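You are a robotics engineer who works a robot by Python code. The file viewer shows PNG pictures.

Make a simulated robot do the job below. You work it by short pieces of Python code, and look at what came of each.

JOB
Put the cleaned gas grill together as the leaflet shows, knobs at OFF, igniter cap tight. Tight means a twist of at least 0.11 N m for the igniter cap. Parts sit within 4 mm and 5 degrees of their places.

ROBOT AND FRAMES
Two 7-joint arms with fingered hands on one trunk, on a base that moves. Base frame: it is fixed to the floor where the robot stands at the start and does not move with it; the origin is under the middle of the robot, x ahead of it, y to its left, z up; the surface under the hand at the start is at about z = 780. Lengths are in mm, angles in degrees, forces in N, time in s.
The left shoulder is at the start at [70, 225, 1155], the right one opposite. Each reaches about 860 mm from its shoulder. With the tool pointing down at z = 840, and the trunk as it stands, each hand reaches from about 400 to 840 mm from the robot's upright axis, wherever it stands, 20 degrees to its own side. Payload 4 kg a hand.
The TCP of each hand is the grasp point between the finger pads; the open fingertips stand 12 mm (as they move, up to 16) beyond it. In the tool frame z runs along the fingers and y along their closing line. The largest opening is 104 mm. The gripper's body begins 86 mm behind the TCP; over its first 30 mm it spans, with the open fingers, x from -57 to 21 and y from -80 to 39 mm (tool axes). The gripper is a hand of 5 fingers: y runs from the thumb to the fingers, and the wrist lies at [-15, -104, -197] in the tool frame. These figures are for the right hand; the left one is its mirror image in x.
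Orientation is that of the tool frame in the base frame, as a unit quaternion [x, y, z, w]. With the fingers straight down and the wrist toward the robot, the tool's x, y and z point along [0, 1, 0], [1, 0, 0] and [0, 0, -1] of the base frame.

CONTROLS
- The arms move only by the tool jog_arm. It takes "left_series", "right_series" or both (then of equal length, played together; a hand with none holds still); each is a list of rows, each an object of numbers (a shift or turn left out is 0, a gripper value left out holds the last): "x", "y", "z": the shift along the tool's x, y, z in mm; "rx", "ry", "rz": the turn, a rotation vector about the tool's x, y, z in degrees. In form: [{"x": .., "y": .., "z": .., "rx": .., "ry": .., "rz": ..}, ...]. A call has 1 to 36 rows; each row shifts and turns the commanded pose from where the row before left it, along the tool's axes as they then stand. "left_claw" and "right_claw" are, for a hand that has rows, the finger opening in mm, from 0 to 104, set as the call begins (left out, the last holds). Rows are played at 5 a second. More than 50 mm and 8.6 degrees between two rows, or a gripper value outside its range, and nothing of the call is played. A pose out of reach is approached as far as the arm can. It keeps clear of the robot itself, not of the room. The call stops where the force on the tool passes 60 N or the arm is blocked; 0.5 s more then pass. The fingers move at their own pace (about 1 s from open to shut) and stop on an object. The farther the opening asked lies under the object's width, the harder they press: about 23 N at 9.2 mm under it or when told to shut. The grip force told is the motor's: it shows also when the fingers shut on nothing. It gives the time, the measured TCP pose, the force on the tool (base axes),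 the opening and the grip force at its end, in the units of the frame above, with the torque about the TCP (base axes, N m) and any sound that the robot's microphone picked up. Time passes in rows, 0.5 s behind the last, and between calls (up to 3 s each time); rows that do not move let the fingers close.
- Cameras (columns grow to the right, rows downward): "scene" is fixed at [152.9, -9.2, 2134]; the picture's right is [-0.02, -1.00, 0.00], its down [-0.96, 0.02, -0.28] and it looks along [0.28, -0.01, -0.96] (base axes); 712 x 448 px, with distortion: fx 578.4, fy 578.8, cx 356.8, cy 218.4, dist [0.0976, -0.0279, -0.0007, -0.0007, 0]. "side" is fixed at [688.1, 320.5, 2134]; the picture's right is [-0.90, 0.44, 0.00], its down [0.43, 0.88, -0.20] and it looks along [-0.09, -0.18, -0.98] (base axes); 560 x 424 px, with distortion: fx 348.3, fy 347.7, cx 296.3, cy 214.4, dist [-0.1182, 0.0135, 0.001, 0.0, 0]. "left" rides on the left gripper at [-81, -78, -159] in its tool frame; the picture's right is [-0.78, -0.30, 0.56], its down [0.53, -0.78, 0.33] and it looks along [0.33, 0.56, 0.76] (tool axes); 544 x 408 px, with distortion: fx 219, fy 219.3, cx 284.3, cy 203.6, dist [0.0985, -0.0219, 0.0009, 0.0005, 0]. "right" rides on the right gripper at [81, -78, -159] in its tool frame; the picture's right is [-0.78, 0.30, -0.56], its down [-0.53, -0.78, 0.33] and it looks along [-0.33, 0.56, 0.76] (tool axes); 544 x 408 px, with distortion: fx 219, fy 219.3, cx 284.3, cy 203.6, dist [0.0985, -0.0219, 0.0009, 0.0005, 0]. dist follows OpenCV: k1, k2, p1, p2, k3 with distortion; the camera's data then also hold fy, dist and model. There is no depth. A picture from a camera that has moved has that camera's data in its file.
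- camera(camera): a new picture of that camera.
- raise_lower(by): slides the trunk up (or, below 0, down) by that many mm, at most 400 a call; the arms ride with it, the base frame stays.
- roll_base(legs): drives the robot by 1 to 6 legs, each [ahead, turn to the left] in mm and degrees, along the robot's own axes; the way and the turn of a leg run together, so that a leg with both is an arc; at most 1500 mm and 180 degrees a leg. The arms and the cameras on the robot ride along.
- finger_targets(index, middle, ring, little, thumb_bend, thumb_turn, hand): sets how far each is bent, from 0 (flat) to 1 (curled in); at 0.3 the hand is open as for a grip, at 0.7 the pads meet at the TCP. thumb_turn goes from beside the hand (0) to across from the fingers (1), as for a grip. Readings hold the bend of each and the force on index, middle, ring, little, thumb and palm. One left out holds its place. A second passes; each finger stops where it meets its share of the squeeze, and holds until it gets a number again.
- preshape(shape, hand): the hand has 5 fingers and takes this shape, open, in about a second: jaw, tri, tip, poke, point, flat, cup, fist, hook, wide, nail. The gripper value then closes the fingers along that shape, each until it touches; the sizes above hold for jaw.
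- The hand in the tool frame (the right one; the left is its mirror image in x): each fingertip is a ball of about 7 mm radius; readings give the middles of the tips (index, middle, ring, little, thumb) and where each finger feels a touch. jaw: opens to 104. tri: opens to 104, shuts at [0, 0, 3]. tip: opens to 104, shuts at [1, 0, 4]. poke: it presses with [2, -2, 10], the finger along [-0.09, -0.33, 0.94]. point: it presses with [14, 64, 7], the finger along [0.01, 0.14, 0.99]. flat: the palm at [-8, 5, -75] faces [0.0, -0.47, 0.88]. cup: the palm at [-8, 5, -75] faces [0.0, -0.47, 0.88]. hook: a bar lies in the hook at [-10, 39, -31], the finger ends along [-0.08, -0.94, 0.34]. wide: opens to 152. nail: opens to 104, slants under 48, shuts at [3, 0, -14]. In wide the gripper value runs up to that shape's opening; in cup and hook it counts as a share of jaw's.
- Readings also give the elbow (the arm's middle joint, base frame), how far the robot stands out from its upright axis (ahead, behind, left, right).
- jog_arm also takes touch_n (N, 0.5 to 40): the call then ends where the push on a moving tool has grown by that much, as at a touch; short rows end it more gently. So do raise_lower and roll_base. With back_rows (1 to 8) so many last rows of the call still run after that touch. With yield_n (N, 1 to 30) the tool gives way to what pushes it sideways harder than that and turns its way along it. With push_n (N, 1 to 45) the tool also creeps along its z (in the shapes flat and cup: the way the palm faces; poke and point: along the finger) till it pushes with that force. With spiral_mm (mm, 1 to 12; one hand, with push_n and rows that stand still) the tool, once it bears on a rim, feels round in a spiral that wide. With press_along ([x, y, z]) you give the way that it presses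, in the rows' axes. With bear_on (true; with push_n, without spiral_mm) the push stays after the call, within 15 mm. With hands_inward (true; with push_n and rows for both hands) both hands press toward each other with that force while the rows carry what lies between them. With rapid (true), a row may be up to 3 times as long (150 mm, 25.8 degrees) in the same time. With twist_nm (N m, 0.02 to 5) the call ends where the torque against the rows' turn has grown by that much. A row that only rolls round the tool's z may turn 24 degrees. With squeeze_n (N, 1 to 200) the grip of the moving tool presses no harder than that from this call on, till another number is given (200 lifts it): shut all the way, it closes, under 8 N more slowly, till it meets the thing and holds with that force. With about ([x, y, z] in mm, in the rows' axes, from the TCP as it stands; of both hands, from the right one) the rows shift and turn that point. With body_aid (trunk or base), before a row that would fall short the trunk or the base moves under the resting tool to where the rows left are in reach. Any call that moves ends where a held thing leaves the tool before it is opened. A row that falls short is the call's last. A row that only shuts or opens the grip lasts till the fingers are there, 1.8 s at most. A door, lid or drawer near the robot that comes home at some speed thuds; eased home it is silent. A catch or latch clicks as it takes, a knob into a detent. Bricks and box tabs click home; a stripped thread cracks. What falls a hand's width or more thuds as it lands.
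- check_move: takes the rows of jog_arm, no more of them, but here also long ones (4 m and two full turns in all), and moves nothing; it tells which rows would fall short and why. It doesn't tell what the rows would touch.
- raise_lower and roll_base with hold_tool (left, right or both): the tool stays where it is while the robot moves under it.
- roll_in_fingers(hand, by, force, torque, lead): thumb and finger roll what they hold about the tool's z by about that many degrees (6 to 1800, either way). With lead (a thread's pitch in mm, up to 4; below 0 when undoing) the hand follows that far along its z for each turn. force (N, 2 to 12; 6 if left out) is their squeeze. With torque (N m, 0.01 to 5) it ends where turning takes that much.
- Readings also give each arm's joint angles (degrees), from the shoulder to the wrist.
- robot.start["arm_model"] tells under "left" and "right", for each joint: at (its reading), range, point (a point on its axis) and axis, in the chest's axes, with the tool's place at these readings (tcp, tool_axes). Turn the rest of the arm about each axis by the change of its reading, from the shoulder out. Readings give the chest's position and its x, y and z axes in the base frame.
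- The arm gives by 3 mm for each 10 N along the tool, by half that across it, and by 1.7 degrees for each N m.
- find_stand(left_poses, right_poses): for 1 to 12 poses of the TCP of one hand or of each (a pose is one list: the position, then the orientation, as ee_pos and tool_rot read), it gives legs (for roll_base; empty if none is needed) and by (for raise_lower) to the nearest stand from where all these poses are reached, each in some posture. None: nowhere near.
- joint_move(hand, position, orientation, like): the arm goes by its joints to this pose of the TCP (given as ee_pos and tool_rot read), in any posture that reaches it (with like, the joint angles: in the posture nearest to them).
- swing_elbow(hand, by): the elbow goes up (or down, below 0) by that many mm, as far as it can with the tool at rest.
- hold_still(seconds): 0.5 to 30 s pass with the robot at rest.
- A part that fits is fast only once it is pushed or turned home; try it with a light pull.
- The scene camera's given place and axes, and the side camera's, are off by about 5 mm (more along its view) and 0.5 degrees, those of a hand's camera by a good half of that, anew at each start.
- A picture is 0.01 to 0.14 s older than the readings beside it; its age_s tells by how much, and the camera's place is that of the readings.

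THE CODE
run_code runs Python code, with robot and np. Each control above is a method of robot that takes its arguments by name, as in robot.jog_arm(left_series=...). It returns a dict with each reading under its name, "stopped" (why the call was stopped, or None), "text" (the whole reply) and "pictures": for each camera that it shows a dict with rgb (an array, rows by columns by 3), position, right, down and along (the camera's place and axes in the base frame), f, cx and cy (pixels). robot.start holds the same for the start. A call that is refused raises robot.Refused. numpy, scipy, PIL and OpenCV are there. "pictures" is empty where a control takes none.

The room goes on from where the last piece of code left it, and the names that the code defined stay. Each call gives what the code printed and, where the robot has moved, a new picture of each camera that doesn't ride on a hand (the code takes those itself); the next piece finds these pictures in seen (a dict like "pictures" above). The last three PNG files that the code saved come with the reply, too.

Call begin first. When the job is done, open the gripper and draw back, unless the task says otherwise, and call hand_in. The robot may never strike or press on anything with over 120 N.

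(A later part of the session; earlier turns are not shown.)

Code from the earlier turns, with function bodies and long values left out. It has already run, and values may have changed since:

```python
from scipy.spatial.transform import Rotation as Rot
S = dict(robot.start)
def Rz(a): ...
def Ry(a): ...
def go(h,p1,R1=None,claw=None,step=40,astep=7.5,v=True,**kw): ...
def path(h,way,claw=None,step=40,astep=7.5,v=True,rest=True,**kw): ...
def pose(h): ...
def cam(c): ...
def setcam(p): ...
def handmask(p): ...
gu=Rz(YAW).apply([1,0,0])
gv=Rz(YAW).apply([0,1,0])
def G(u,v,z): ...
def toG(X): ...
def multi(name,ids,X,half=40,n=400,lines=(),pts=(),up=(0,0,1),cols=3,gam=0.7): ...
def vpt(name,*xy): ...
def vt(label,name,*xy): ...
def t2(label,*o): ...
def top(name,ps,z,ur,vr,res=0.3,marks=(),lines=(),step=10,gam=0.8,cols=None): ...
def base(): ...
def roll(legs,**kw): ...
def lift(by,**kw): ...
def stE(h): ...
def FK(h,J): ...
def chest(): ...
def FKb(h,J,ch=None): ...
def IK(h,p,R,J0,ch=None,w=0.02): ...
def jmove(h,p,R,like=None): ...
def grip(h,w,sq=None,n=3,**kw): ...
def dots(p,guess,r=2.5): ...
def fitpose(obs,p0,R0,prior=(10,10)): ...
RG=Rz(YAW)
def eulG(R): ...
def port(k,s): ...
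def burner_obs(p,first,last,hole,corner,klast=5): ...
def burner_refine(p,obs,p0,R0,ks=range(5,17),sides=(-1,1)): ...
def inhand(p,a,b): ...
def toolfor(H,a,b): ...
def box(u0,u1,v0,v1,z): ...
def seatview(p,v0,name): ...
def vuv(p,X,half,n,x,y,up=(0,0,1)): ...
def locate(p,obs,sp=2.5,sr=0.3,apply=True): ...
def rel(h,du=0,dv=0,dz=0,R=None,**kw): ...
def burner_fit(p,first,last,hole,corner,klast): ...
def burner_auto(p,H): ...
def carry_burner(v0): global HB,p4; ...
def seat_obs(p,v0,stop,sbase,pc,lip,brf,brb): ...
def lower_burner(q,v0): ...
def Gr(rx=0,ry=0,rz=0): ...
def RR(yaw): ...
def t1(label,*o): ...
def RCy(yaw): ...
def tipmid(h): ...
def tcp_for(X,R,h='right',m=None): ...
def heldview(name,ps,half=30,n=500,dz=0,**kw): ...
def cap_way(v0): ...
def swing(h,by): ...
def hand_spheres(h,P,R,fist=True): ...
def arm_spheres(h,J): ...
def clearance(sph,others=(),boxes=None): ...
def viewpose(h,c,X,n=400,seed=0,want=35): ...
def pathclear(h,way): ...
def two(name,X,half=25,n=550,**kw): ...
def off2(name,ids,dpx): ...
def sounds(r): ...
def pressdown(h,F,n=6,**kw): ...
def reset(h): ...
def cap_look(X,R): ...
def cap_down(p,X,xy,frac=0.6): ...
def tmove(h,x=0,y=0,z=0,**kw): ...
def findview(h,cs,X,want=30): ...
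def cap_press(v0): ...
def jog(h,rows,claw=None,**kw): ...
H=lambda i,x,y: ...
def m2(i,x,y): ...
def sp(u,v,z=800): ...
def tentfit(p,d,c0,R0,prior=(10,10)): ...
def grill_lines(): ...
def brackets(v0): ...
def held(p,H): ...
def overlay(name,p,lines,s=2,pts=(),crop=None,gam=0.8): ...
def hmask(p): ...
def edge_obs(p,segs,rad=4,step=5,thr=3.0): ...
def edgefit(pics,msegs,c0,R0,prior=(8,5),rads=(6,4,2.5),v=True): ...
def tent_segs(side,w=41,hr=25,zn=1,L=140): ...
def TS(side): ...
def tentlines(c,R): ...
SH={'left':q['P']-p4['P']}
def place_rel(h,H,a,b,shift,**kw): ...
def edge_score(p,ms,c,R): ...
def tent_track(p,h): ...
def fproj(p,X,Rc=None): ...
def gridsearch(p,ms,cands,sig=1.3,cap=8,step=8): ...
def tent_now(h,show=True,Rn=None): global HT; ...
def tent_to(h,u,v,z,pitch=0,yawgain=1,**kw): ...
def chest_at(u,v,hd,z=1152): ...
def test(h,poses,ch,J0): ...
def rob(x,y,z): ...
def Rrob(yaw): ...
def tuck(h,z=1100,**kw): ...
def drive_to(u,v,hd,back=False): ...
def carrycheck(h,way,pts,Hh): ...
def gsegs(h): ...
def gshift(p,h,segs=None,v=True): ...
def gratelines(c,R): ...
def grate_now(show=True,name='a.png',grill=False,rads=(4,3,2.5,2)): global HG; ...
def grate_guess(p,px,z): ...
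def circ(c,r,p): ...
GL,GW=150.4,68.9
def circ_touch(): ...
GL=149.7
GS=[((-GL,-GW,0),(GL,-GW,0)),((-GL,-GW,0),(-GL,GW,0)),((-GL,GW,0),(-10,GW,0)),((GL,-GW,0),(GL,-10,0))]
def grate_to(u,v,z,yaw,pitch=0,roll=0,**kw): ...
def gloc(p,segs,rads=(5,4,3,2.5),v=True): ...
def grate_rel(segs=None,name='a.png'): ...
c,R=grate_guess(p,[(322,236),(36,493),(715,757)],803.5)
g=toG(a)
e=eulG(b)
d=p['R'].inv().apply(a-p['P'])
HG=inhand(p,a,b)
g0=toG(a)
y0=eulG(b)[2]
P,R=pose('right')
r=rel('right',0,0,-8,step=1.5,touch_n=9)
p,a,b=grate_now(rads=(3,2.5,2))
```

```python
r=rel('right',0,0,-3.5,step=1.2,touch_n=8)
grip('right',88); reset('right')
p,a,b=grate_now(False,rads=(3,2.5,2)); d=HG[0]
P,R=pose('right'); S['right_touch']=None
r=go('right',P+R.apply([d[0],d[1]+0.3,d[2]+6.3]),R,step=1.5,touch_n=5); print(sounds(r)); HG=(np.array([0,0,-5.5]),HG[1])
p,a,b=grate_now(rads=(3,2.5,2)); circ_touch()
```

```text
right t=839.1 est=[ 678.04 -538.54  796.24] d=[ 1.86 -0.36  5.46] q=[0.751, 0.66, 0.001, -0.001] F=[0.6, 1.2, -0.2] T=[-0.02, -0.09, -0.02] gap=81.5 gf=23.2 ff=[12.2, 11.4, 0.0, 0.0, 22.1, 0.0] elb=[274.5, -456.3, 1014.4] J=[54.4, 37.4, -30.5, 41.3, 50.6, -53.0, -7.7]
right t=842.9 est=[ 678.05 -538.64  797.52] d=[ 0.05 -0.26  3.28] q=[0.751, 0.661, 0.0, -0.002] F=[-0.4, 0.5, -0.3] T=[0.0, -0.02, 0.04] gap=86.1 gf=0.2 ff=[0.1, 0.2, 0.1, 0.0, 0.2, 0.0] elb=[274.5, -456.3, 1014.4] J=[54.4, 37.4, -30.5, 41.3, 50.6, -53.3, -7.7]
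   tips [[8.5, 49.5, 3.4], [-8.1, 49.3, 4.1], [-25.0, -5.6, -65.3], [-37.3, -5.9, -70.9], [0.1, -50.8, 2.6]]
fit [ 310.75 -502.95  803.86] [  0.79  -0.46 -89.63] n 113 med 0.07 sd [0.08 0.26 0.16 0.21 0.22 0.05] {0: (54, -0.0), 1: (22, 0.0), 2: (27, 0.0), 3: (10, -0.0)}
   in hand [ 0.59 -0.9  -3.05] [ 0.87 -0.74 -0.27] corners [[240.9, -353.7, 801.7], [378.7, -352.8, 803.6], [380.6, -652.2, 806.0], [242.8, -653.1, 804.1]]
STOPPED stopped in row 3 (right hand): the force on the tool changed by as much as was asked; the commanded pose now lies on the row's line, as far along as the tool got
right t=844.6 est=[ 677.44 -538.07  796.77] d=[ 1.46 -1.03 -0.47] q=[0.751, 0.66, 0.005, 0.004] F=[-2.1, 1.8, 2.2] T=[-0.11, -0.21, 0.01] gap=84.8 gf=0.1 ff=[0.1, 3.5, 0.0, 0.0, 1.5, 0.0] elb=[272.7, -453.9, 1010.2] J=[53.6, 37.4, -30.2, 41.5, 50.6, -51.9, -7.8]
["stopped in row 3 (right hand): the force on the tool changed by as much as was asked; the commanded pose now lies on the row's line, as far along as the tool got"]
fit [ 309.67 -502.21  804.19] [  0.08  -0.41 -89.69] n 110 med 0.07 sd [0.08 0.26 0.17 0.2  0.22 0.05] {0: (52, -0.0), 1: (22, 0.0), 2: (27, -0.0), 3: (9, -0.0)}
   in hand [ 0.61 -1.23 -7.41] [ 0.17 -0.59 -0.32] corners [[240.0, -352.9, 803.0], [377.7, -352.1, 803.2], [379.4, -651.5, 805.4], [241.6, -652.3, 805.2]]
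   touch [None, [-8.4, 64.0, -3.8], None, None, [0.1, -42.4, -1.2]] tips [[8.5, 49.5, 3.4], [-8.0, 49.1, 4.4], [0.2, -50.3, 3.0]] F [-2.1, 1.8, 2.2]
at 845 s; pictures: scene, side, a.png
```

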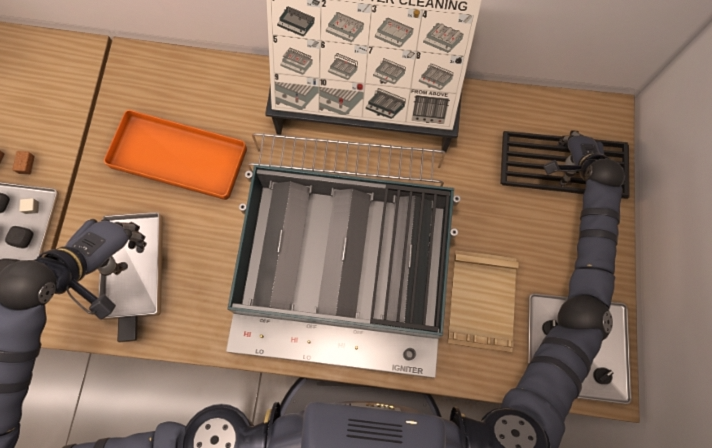

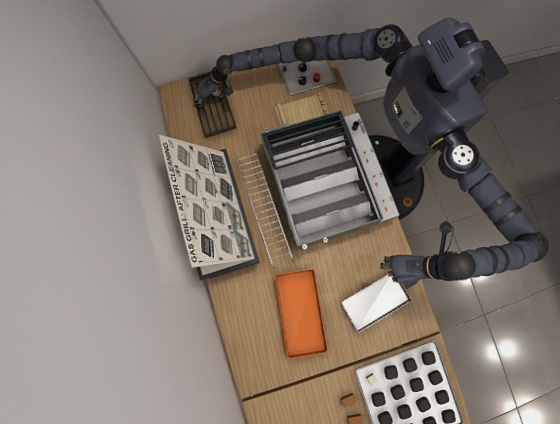

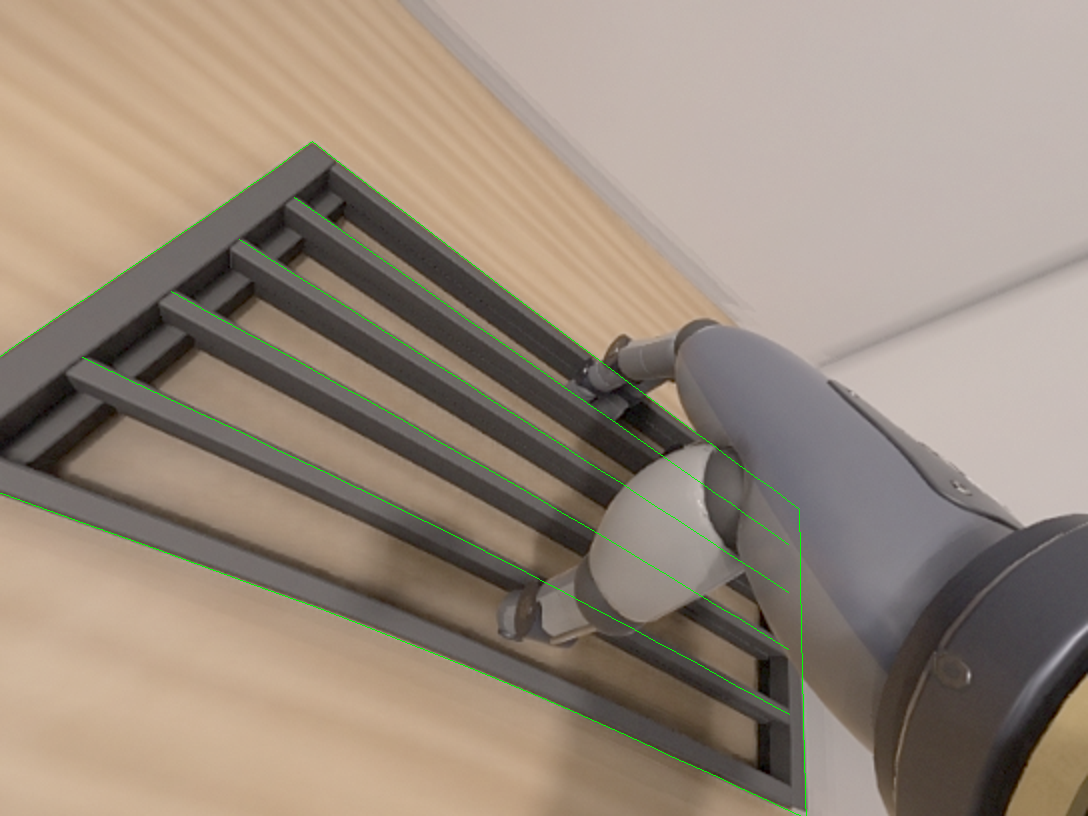

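```python
r=grip('right',0,200,n=5); circ_touch()
r=rel('right',0,0,14,step=2.5); print(sounds(r)); reset('right'); circ_touch()
if S['right_ft_force'][2]>-14:
    r=path('right',[(G(292,-475,850),RR(2))],step=9,astep=1.5); print(sounds(r))
    HG=(np.array([0,0,-5.]),HG[1]*Ry(1))
p,a,b=grate_now(rads=(6,5,4,3,2.5,2)); circ_touch()
```

```text
right t=846.5 est=[ 677.44 -538.07  796.77] d=[ 1.66 -0.93 -0.27] q=[0.751, 0.661, 0.002, 0.002] F=[-2.4, 0.4, 3.0] T=[-0.01, -0.12, 0.02] gap=80.6 gf=22.7 ff=[10.5, 10.8, 0.0, 0.1, 23.9, 0.1] elb=[273.6, -453.9, 1010.2] J=[54.0, 37.2, -30.3, 41.0, 50.5, -52.2, -8.0]
   tips [[9.0, 47.1, 4.2], [-8.1, 46.9, 4.8], [-23.6, -5.9, -64.6], [-36.3, -6.8, -69.6], [0.4, -46.4, 3.1]]
   touch [[8.5, 42.9, 3.8], [-8.1, 42.7, 4.0], None, None, [-0.3, -43.3, 2.1]] tips [[9.0, 47.1, 4.2], [-8.1, 46.9, 4.8], [0.4, -46.4, 3.1]] F [-2.4, 0.4, 3.0]
right t=849.3 est=[ 677.44 -538.07  810.77] d=[ 2.06 -0.83 -0.27] q=[0.751, 0.66, 0.001, -0.001] F=[0.0, 0.0, -9.7] T=[0.0, 0.03, 0.01] gap=80.8 gf=22.5 ff=[11.5, 11.2, 0.1, 0.0, 22.6, 0.1] elb=[269.3, -457.2, 1016.1] J=[54.2, 38.2, -30.2, 43.8, 50.0, -54.6, -6.4]
[]
   touch [[8.8, 43.7, 4.2], [-8.0, 44.4, 4.3], None, None, [0.1, -42.2, 2.1]] tips [[9.0, 48.1, 5.1], [-8.4, 48.5, 3.7], [0.4, -46.4, 3.1]] F [0.0, 0.0, -9.7]
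right t=851.4 est=[ 662.58 -507.94  850.  ] d=[-0.48  0.24 -3.3 ] q=[0.746, 0.666, -0.001, -0.001] F=[0.1, -0.4, -10.1] T=[0.01, 0.0, -0.02] gap=80.9 gf=23.5 ff=[11.7, 11.1, 0.1, 0.0, 22.6, 0.0] elb=[251.3, -474.1, 1008.9] J=[50.4, 42.4, -30.0, 60.1, 48.0, -62.2, 3.3]
[]
fit [ 291.93 -475.33  856.16] [ -0.4    0.58 -88.78] n 111 med 0.04 sd [0.07 0.26 0.16 0.2  0.23 0.04] {0: (53, -0.0), 1: (22, -0.0), 2: (27, 0.0), 3: (9, 0.0)}
   in hand [-0.33 -0.08 -6.16] [-0.31  0.63 -0.78] corners [[219.9, -327.1, 858.2], [357.6, -324.2, 857.2], [364.0, -623.5, 854.2], [226.2, -626.5, 855.1]]
   touch [[8.2, 43.6, 3.5], [-9.1, 42.7, 3.6], None, None, [0.6, -41.7, 2.0]] tips [[7.6, 48.1, 3.6], [-8.9, 47.9, 5.0], [1.0, -46.1, 2.9]] F [0.1, -0.4, -10.1]
at 851 s; pictures: scene, side, a.png
```

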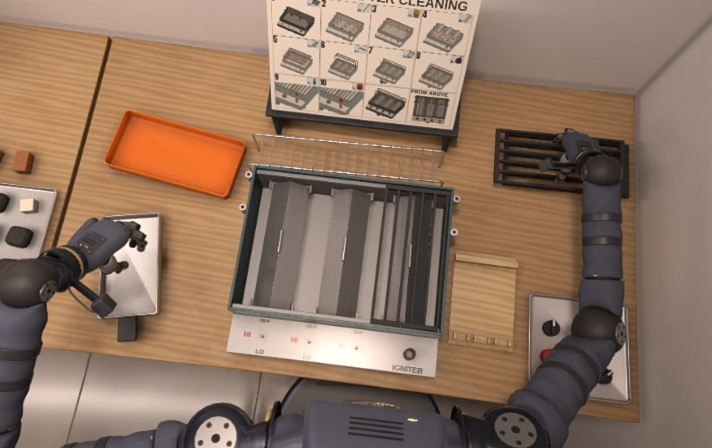

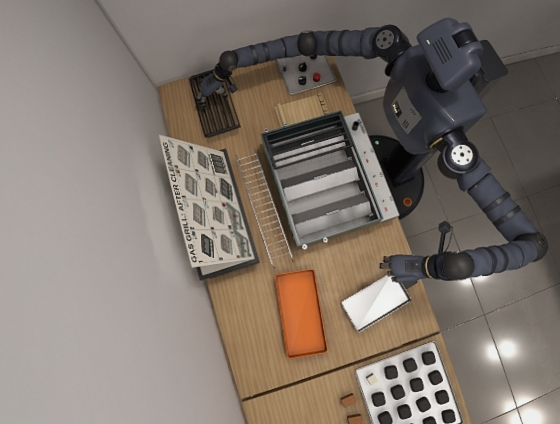

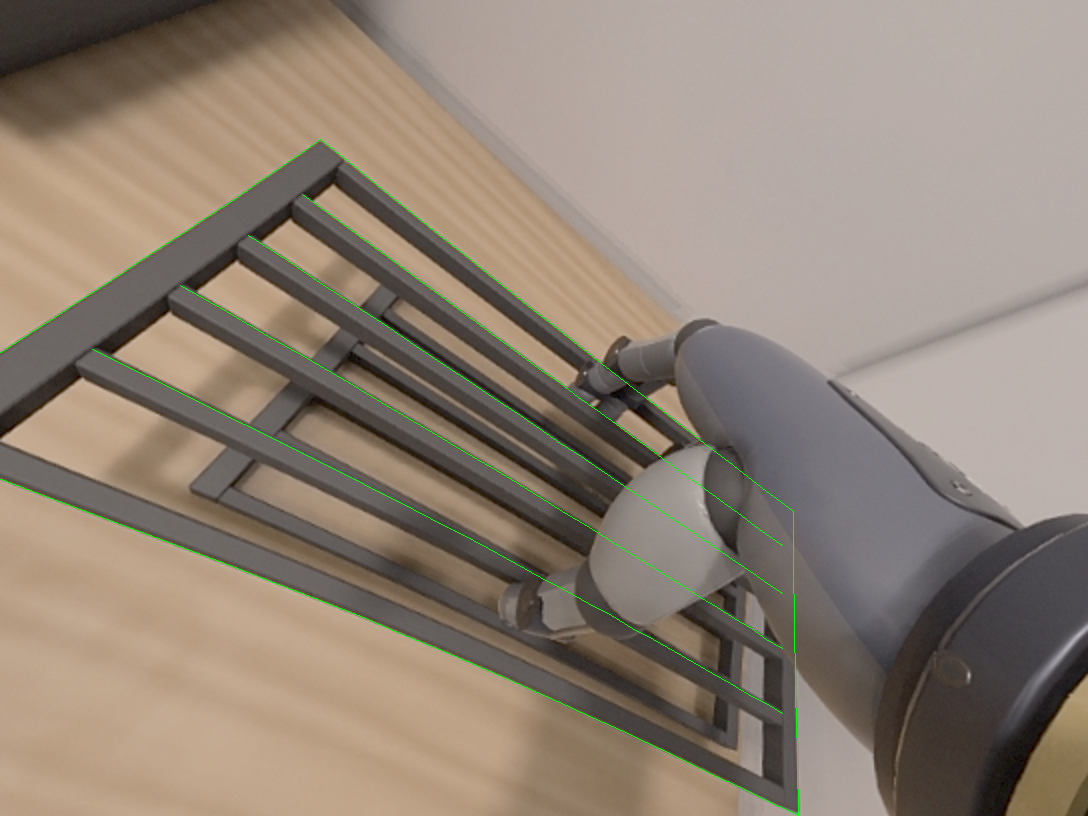

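```python
for w in [[(G(245,-425,985),RR(9))],[(G(110,-265,995),RR(45))],[(G(0,-100,990),RR(90))]]:
    r=path('right',w,step=11,astep=2.2,v=False); print(sounds(r)); stE('right')
    if r['stopped']: break
    p,a,b=grate_now(rads=(4,3,2.5,2),grill=True)
    if HG[0][2]>-2.5: print('slipping'); break
else:
    swing('right',80)
    r=path('right',[(G(0,20,990),RR(90))],step=11,v=False); stE('right'); p,a,b=grate_now(rads=(4,3,2.5,2),grill=True)
```

```text
[]
   elbow G [-124.   -523.92 1042.  ] out [719.0, 270.0, 612.0, 541.0]
fit [ 245.22 -425.91  990.78] [ -0.48   0.53 -80.84] n 113 med 0.04 sd [0.05 0.28 0.16 0.18 0.26 0.04] {0: (55, -0.0), 1: (20, 0.0), 2: (27, 0.0), 3: (11, -0.0)}
   in hand [-0.93  0.08 -5.78] [-0.41  0.6   0.16] corners [[153.4, -289.1, 992.8], [289.4, -267.2, 991.6], [337.1, -562.7, 988.8], [201.0, -584.7, 990.0]]
[]
   elbow G [-142.38 -528.29 1022.2 ] out [594.0, 270.0, 613.0, 547.0]
fit [ 110.63 -265.58 1000.66] [ -0.68   0.71 -45.11] n 104 med 0.12 sd [0.19 0.29 0.19 0.09 0.37 0.06] {0: (53, -0.0), 1: (19, -0.1), 2: (21, 0.0), 3: (11, 0.0)}
   in hand [-0.86  0.04 -5.66] [-0.57  0.79 -0.11] corners [[-43.8, -208.2, 1003.3], [53.8, -110.9, 1001.7], [265.1, -323.0, 998.0], [167.5, -420.3, 999.6]]
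[]
   elbow G [ -79.97 -433.38 1002.  ] out [499.0, 270.0, 613.0, 452.0]
fit [  1.1  -99.7  995.48] [-0.91 -0.29  0.19] n 111 med 0.18 sd [0.3  0.1  0.17 0.25 0.24 0.07] {0: (52, 0.0), 1: (22, -0.0), 2: (27, 0.0), 3: (10, 0.0)}
   in hand [-1.1   0.3  -5.48] [-0.94 -0.16  0.18] corners [[-148.4, -169.1, 995.8], [-148.8, -31.3, 993.6], [150.6, -30.3, 995.1], [151.0, -168.1, 997.3]]
right t=867.6 est=[425.1  -96.24 990.  ] d=[ 2.1   1.34 -4.5 ] q=[0.072, 0.997, -0.003, 0.0] F=[-0.3, 0.1, -9.3] T=[0.01, -0.01, 0.01] gap=80.9 gf=23.9 ff=[11.8, 11.6, 0.1, 0.0, 22.9, 0.1] elb=[299.1, -465.3, 1082.5] J=[71.3, 40.0, -61.8, 115.5, 91.7, -74.3, -13.2]
   elbow G [ -73.88 -482.91 1082.5 ] out [499.0, 270.0, 613.0, 499.0]
   elbow G [ -30.7  -371.08 1084.1 ] out [509.0, 270.0, 613.0, 389.0]
fit [  4.15  19.66 998.07] [-1.24  0.56  0.28] n 106 med 0.24 sd [0.4  0.11 0.23 0.27 0.31 0.06] {0: (51, -0.0), 1: (22, -0.0), 2: (24, 0.0), 3: (9, 0.1)}
   in hand [-4.15 -0.34 -8.07] [-1.15  0.73  0.28] corners [[-145.2, -49.9, 1001.0], [-145.9, 87.8, 998.1], [153.5, 89.3, 995.1], [154.2, -48.5, 998.1]]
at 871 s; pictures: scene, side, a.png
```

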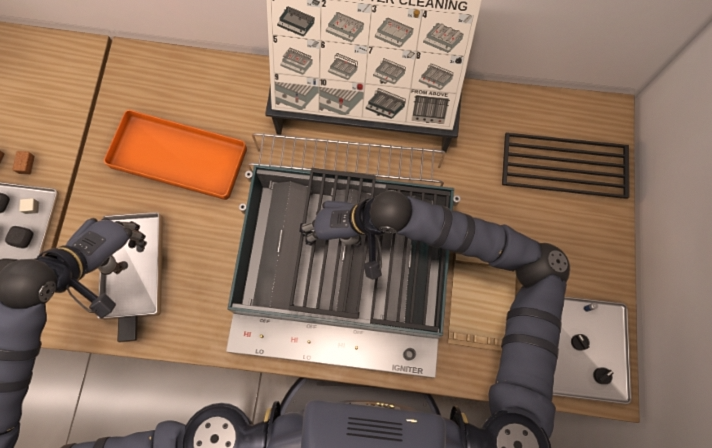

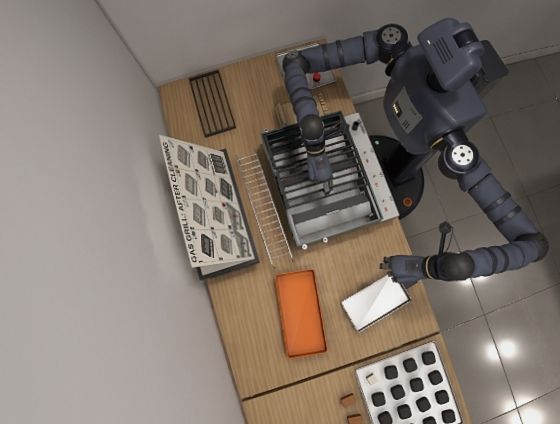

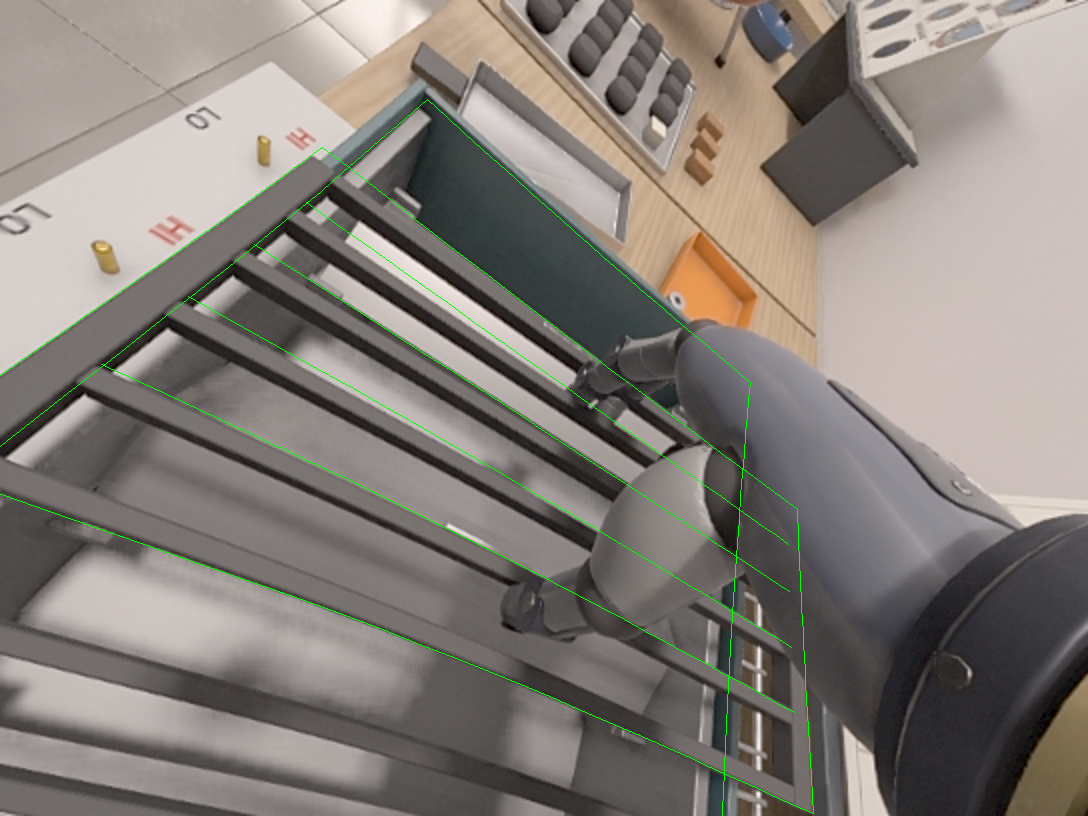

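```python
R0G=RR(90).inv()*RG
def grate_now(show=True,name='a.png',grill=False,rads=(3,2.5,2),z0=None):
    global HG
    p=cam('right'); z0=HG[0][2] if z0 is None else z0
    cands=[held(p,(np.array([x,y,z0+dz]),R0G*Rot.from_euler('xyz',[rx,ry,rz],degrees=True))) for x in (-1.5,0,1) for y in (-1,0.5,2) for dz in (-0.7,0.7) for rx in (-0.7,0.5) for ry in np.arange(-4,4.1,0.8) for rz in np.arange(-2,2.1,0.5)]
    s=gridsearch(p,GS,cands,sig=1.0); a,b=cands[int(np.argmax(s))]
    a,b=edgefit(p,GS,a,b,prior=(1.0,1.0),rads=rads); HG=inhand(p,a,b)
    print('   in hand',HG[0],(RR(90)*HG[1]*RG.inv()).as_rotvec(degrees=True),'corners',[toG(a+b.apply([x*GL,y*GW,0])).round(1).tolist() for x,y in ((-1,-1),(-1,1),(1,1),(1,-1))])
    if show: overlay(name,p,gratelines(a,b)+(grill_lines()[1:2] if grill else []),gam=0.55)
    return p,a,b
r=path('right',[(G(0,139,988),RR(90))],step=11); stE('right'); p,a,b=grate_now(grill=True,z0=-5.4)
```

```text
right t=874.1 est=[458.08 140.47 988.  ] d=[ 1.22  4.13 -5.1 ] q=[0.071, 0.997, -0.003, 0.0] F=[0.4, -0.6, -10.5] T=[0.03, -0.03, 0.02] gap=79.7 gf=22.9 ff=[12.6, 11.2, 0.0, 0.0, 23.6, 0.0] elb=[381.6, -249.4, 1093.1] J=[77.8, 0.3, -71.2, 85.5, 77.7, -70.5, -3.4]
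   elbow G [ -21.96 -257.69 1093.1 ] out [521.0, 270.0, 613.0, 308.0]
fit [ -0.21 139.41 992.54] [-0.61 -1.68 -0.12] n 113 med 0.17 sd [0.28 0.12 0.16 0.21 0.21 0.06] {0: (54, -0.0), 1: (23, 0.0), 2: (27, -0.0), 3: (9, -0.0)}
   in hand [ 0.21  0.41 -4.54] [-0.84 -1.58 -0.13] corners [[-150.0, 70.8, 988.9], [-149.7, 208.6, 987.4], [149.6, 208.0, 996.2], [149.3, 70.2, 997.7]]
at 874 s; pictures: scene, side, a.png
```

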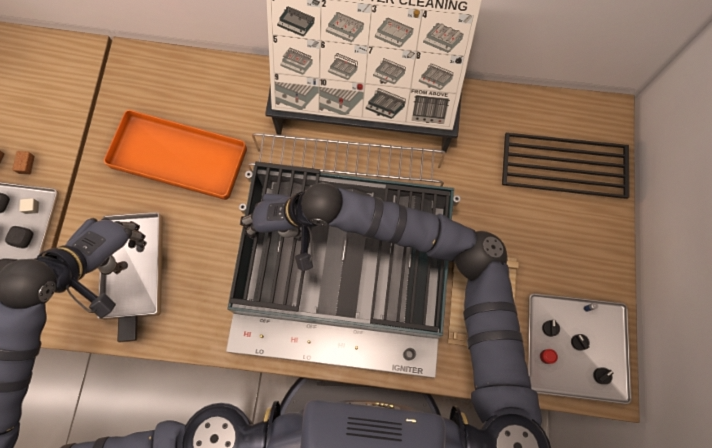

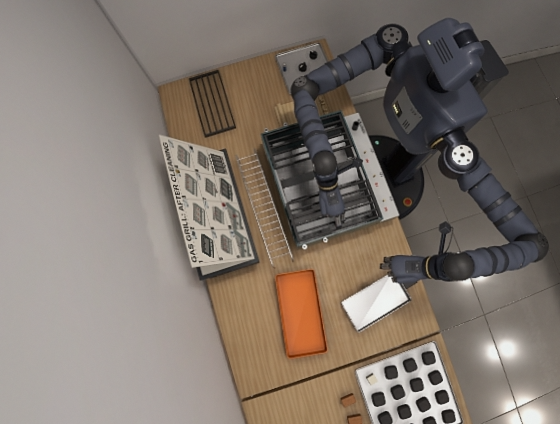

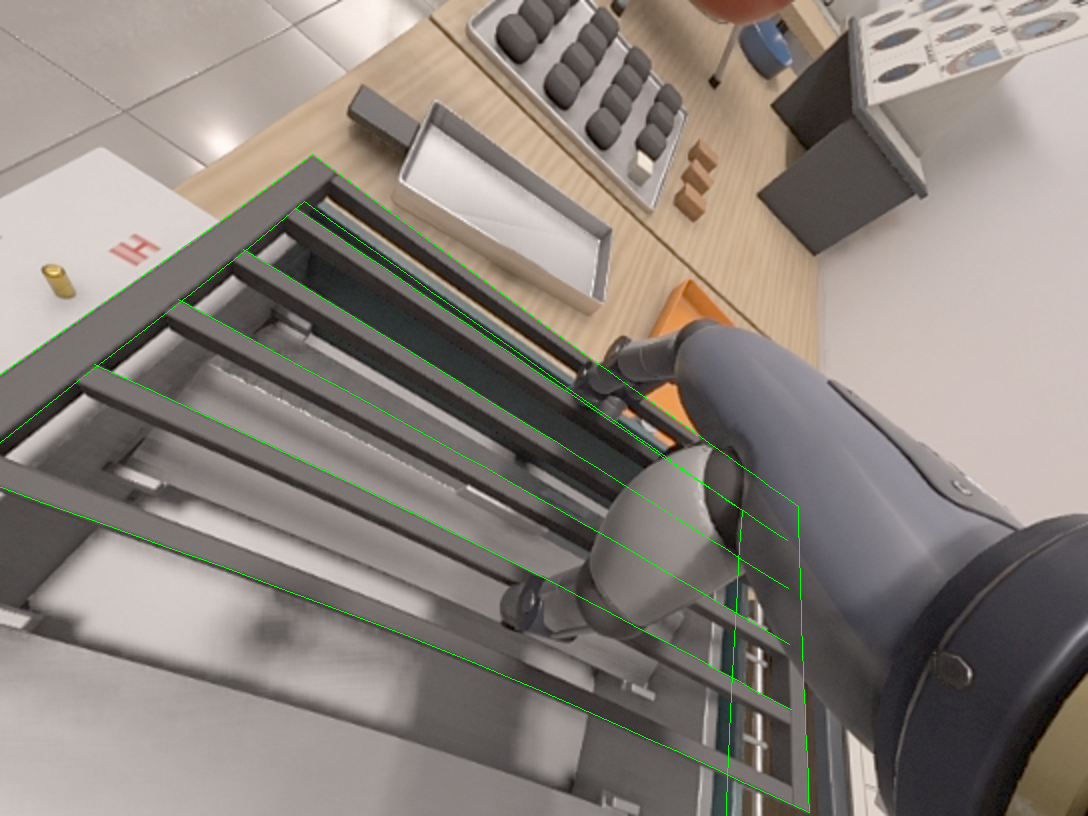

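```python
def lip(v,s): return G(s*134.5,v,902.7)
obs=[(G(-197.5,149.7,909.4),*m2(0,53,271),0.7),(lip(95.35,-1),*m2(0,138,476),0.8),(lip(186.65,-1),*m2(0,294,318),0.8),(lip(95.35,1),*m2(0,639,689),0.8),(lip(46.05,1),*m2(0,621,803),0.8)]
q=locate(p,obs,sp=4,sr=0.3)
a2,b2=held(q,HG); print(toG(a2),eulG(b2))
overlay('a.png',q,gratelines(a2,b2)[:1]+grill_lines()+brackets(141)+brackets(0.4),gam=0.6)
```

```text
shift G [ 0.8   1.16 -3.99] rot [-0.08 -0.4  -0.34] sd [1.28 0.71 0.78 0.33 0.43 0.19] res [[2.9, 0.3], [-2.1, -0.5], [-0.9, -0.1], [0.1, 0.5], [0.4, -0.3]]
[  0.57 140.58 988.55] [-0.69 -2.09 -0.46]
at 874 s; pictures: a.png
```

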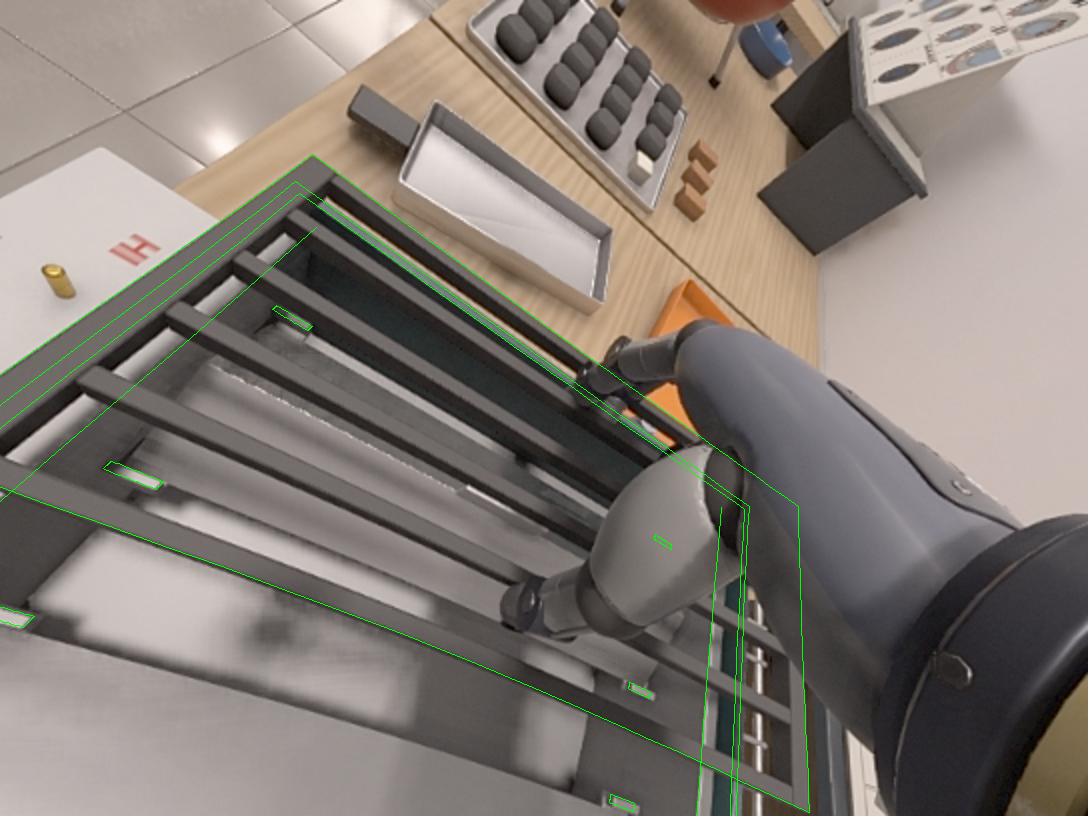

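```python
SH['right']=q['P']-p['P']
r=grate_to(0,140.3,973,0.2,pitch=0.2,roll=0,step=3,astep=0.6)
p,a,b=grate_now(False)
def shifted(p,sh):
    q=dict(p); q['P']=p['P']+sh; setcam(q); return q
q=shifted(p,SH['right']); a2,b2=held(q,HG); print(toG(a2),eulG(b2))
overlay('a.png',q,gratelines(a2,b2)[:1]+grill_lines()+brackets(141)+brackets(0.4),gam=0.6)
```

```text
right t=876.2 est=[457.31 140.35 972.44] d=[ 2.39  1.45 -5.14] q=[0.067, 0.998, 0.004, -0.017] F=[0.9, 0.6, -10.2] T=[0.01, 0.02, 0.02] gap=79.6 gf=23.0 ff=[12.4, 10.8, 0.0, 0.1, 23.2, 0.0] elb=[380.9, -252.6, 1081.4] J=[76.6, 1.0, -71.8, 84.8, 79.5, -68.9, -5.0]
fit [ -0.97 138.21 977.58] [0.11 0.36 0.2 ] n 110 med 0.12 sd [0.29 0.09 0.16 0.23 0.22 0.06] {0: (52, 0.0), 1: (22, -0.0), 2: (27, -0.0), 3: (9, -0.0)}
   in hand [ 0.4  -0.51 -5.13] [-0.71 -1.44 -0.13] corners [[-150.4, 68.8, 978.4], [-150.9, 206.6, 978.6], [148.5, 207.6, 976.8], [149.0, 69.8, 976.5]]
[ -0.17 139.37 973.58] [0.11 0.36 0.2 ]
at 876 s; pictures: scene, side, a.png
```

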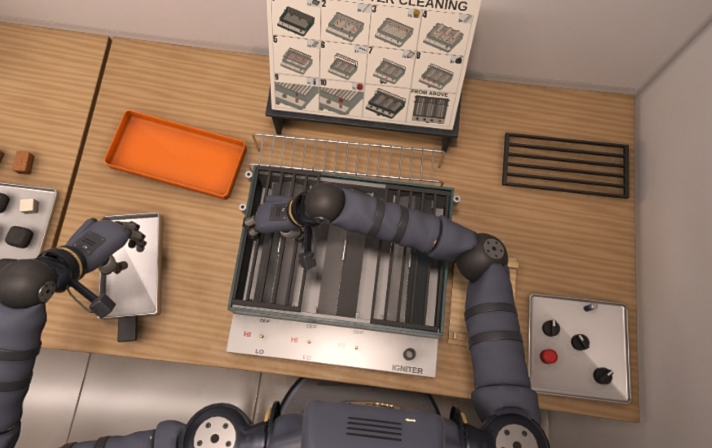

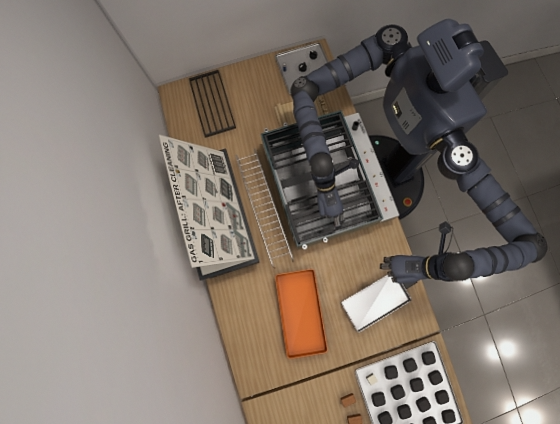

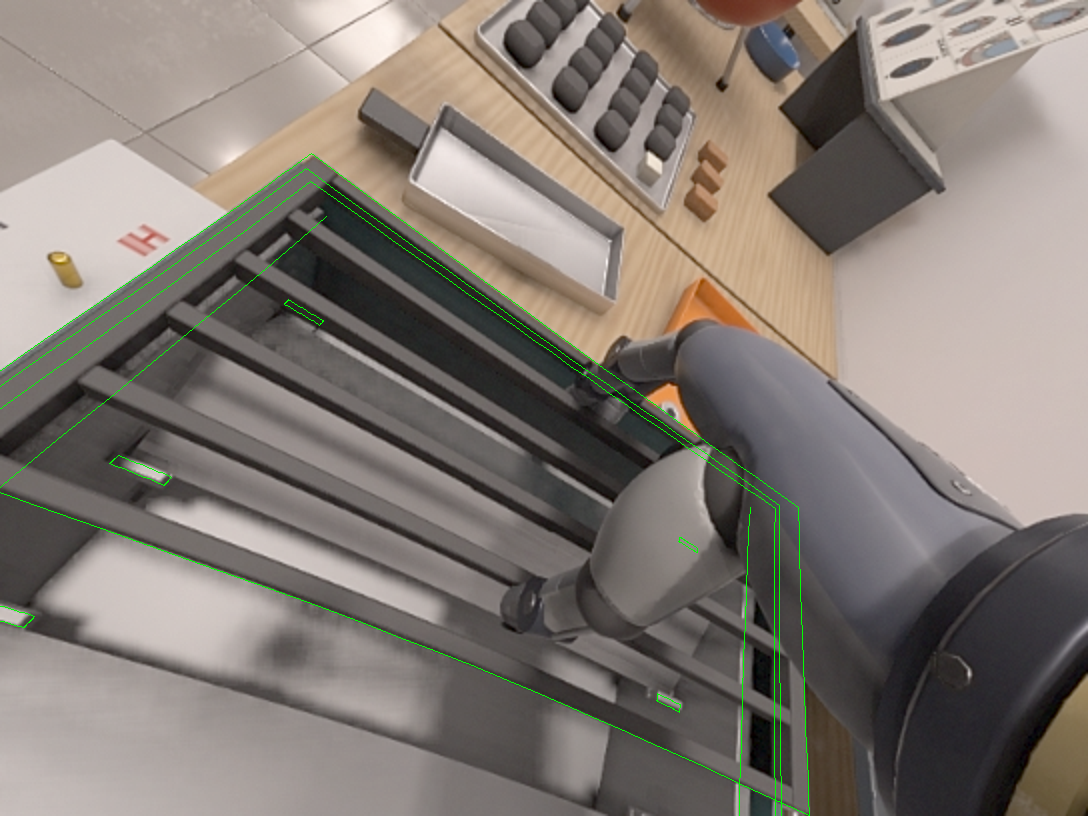

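```python
r=grate_to(0,140.6,961.5,0.1,pitch=0.1,roll=0,step=2,astep=0.6,touch_n=4); print(sounds(r))
p,a,b=grate_now(False)
q=shifted(p,SH['right']); a2,b2=held(q,HG); print(toG(a2),eulG(b2))
overlay('a.png',q,gratelines(a2,b2)[:1]+brackets(141)+brackets(0.4),gam=0.6)
```

```text
right t=879.2 est=[457.67 141.53 960.36] d=[ 1.43  2.47 -4.96] q=[0.067, 0.998, 0.004, -0.016] F=[0.7, -0.6, -9.4] T=[0.01, -0.03, -0.01] gap=79.2 gf=23.2 ff=[12.2, 10.8, 0.1, 0.1, 23.0, 0.0] elb=[377.5, -253.2, 1077.5] J=[75.5, 0.9, -72.5, 84.4, 78.6, -68.0, -5.5]
[]
fit [ -0.19 140.2  966.38] [0.13 0.83 0.55] n 112 med 0.42 sd [0.41 0.13 0.21 0.38 0.34 0.08] {0: (54, -0.4), 1: (22, -0.1), 2: (27, 0.2), 3: (9, 0.2)}
   in hand [-0.19  0.26 -6.02] [-0.49 -0.73  0.32] corners [[-149.2, 69.9, 968.4], [-150.5, 207.7, 968.7], [148.8, 210.5, 964.4], [150.2, 72.7, 964.0]]
[  0.62 141.36 962.38] [0.13 0.83 0.55]
at 879 s; pictures: scene, side, a.png
```

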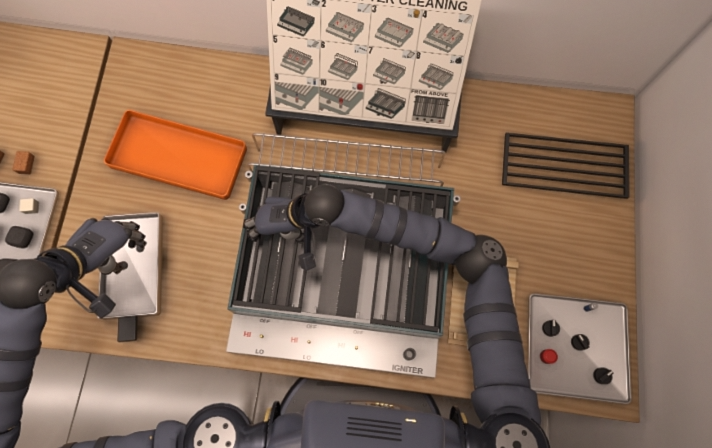

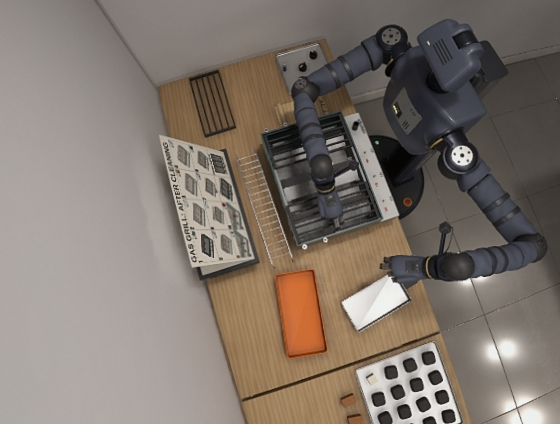

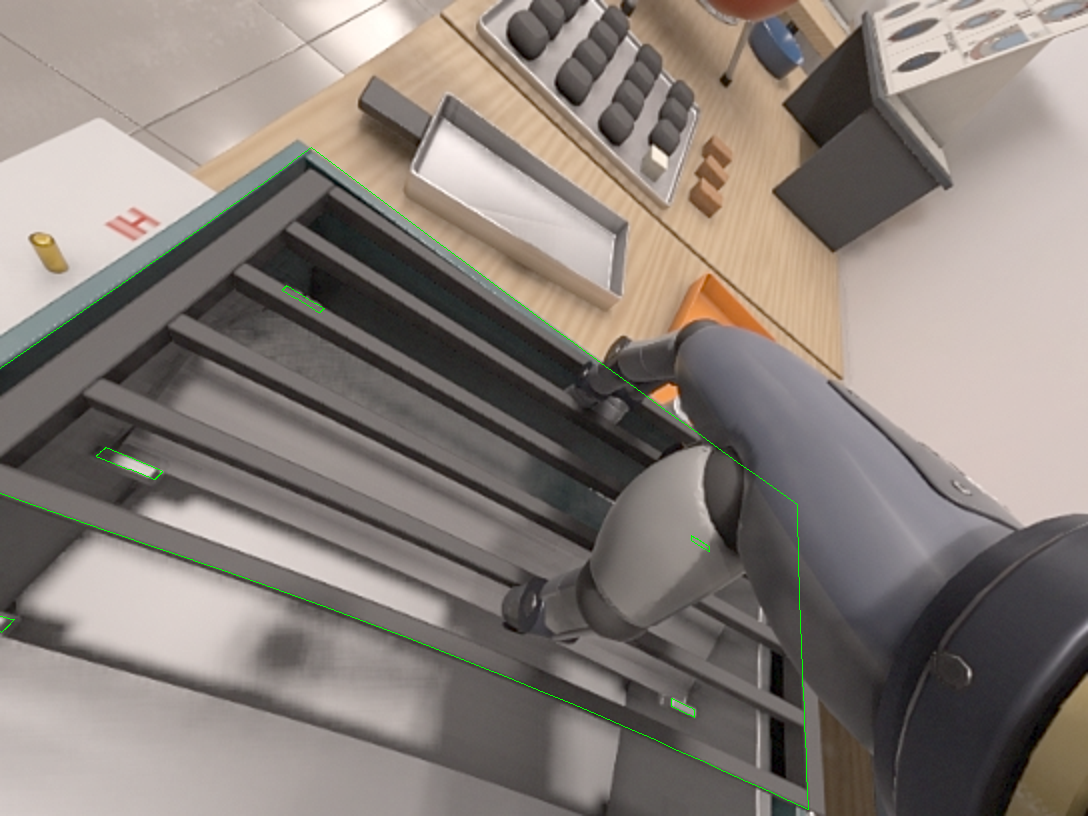

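```python
a_,b_=held(q,(np.array([0.3,0,-5.]),R0G*Rot.from_euler('xyz',[-0.7,-3.5,0],degrees=True)))
a_,b_=edgefit(q,GS,a_,b_,prior=(1,1),rads=(3,2.5,2)); print(inhand(q,a_,b_)[0],[toG(a_+b_.apply([x*GL,y*GW,0])).round(1).tolist() for x,y in ((-1,-1),(-1,1),(1,1),(1,-1))])
overlay('a.png',q,gratelines(a_,b_)[:1]+grill_lines(),gam=0.6)
overlay('b.png',q,[],gam=0.5,s=8,crop=(350,310,440,408))
overlay('c.png',q,[],gam=0.5,s=8,crop=(110,55,220,150))
```

```text
fit [  2.74 140.58 962.29] [-0.37 -1.22  0.56] n 107 med 0.2 sd [0.34 0.09 0.19 0.27 0.26 0.06] {0: (53, 0.0), 1: (23, 0.0), 2: (24, 0.1), 3: (7, -0.1)}
[-2.31 -0.54 -5.99] [[-146.3, 70.2, 959.5], [-147.6, 208.0, 958.7], [151.7, 210.9, 965.0], [153.1, 73.1, 965.9]]
at 879 s; pictures: a.png, b.png, c.png
```

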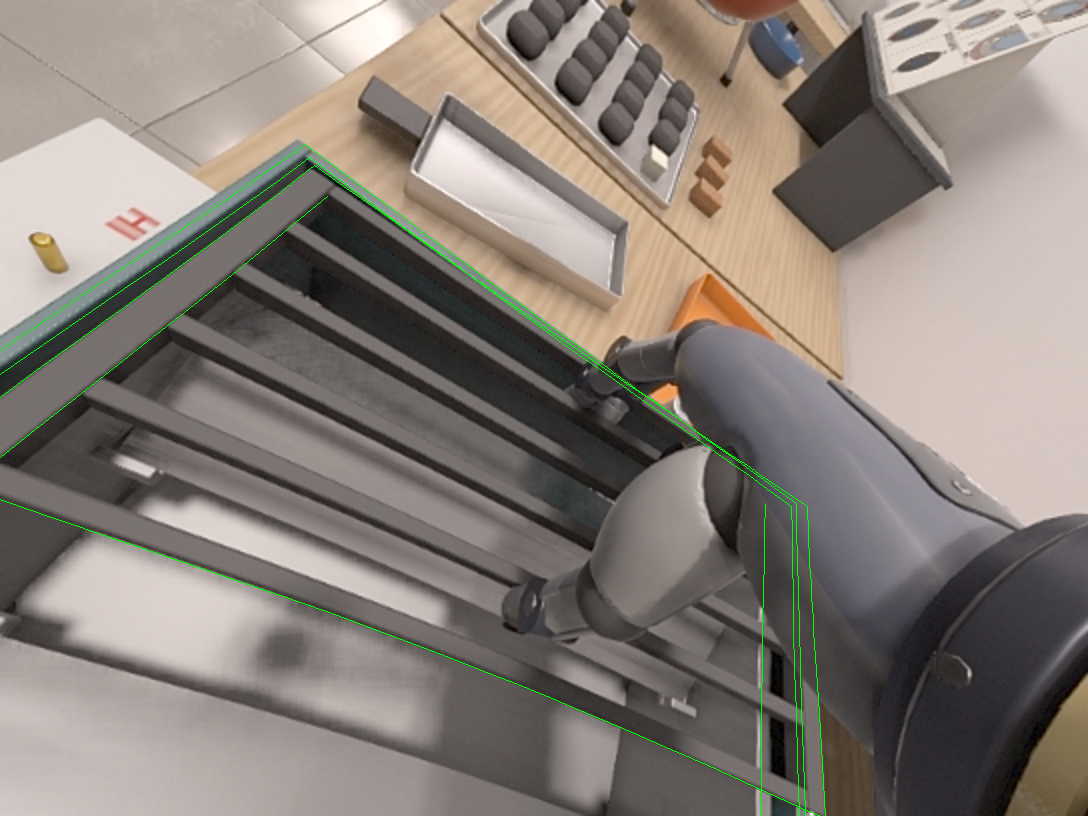

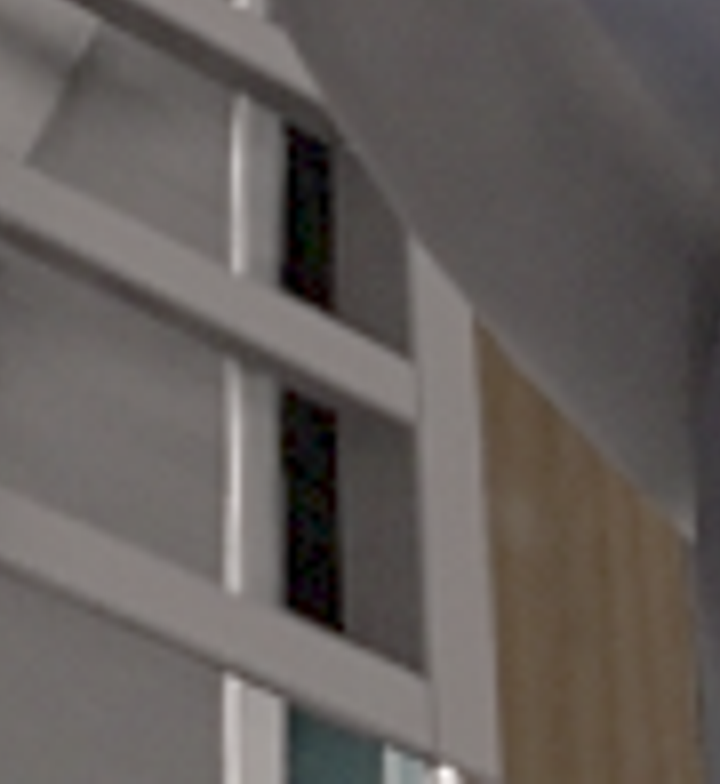

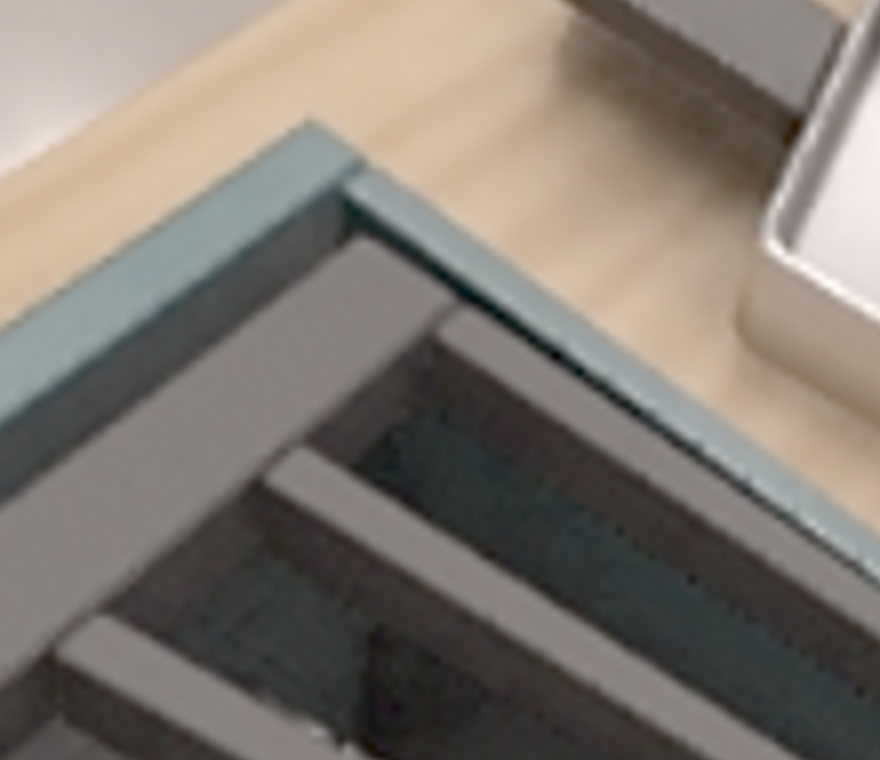

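```python
r=rel('right',-3.0,0,1.0,step=1.2,touch_n=5); print(sounds(r))
P,R=pose('right'); r=go('right',P+[0,0,-1],Gr(ry=0.8,rz=-0.3)*R,step=1,astep=0.4,touch_n=5)
p=cam('right'); q=shifted(p,SH['right'])
a_,b_=held(q,(np.array([-1,0,-5.5]),R0G*Rot.from_euler('xyz',[-0.7,-2.7,0.3],degrees=True)))
a_,b_=edgefit(q,GS,a_,b_,prior=(1,1),rads=(3,2.5,2)); print(inhand(q,a_,b_)[0],[toG(a_+b_.apply([x*GL,y*GW,0])).round(1).tolist() for x,y in ((-1,-1),(-1,1),(1,1),(1,-1))])
overlay('a.png',q,gratelines(a_,b_)[:1]+brackets(141),gam=0.6)
```

```text
right t=880.5 est=[454.7  141.95 961.36] d=[ 3.1   2.15 -4.76] q=[0.067, 0.998, 0.004, -0.016] F=[-0.9, 0.2, -10.4] T=[-0.05, 0.03, 0.05] gap=79.1 gf=23.4 ff=[12.3, 10.8, 0.0, 0.0, 23.2, 0.0] elb=[378.6, -251.9, 1078.6] J=[75.6, 0.9, -72.5, 84.9, 78.5, -68.2, -5.0]
[]
right t=882.1 est=[454.7  141.95 960.36] d=[ 2.5   1.25 -4.26] q=[0.071, 0.997, 0.004, -0.022] F=[0.1, -0.8, -9.7] T=[-0.01, 0.01, 0.0] gap=79.1 gf=23.0 ff=[12.4, 10.7, 0.1, 0.1, 23.1, 0.0] elb=[375.8, -250.7, 1078.9] J=[75.5, 0.9, -72.4, 84.7, 78.7, -68.4, -4.5]
fit [ -1.83 140.46 963.89] [ 0.2  -0.16 -0.08] n 108 med 0.22 sd [0.31 0.09 0.18 0.25 0.25 0.07] {0: (51, 0.0), 1: (22, -0.0), 2: (27, 0.2), 3: (8, 0.2)}
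[-0.6  -0.63 -7.56] [[-151.6, 71.8, 963.2], [-151.4, 209.6, 963.7], [148.0, 209.2, 964.5], [147.8, 71.4, 964.1]]
at 882 s; pictures: scene, side, a.png
```

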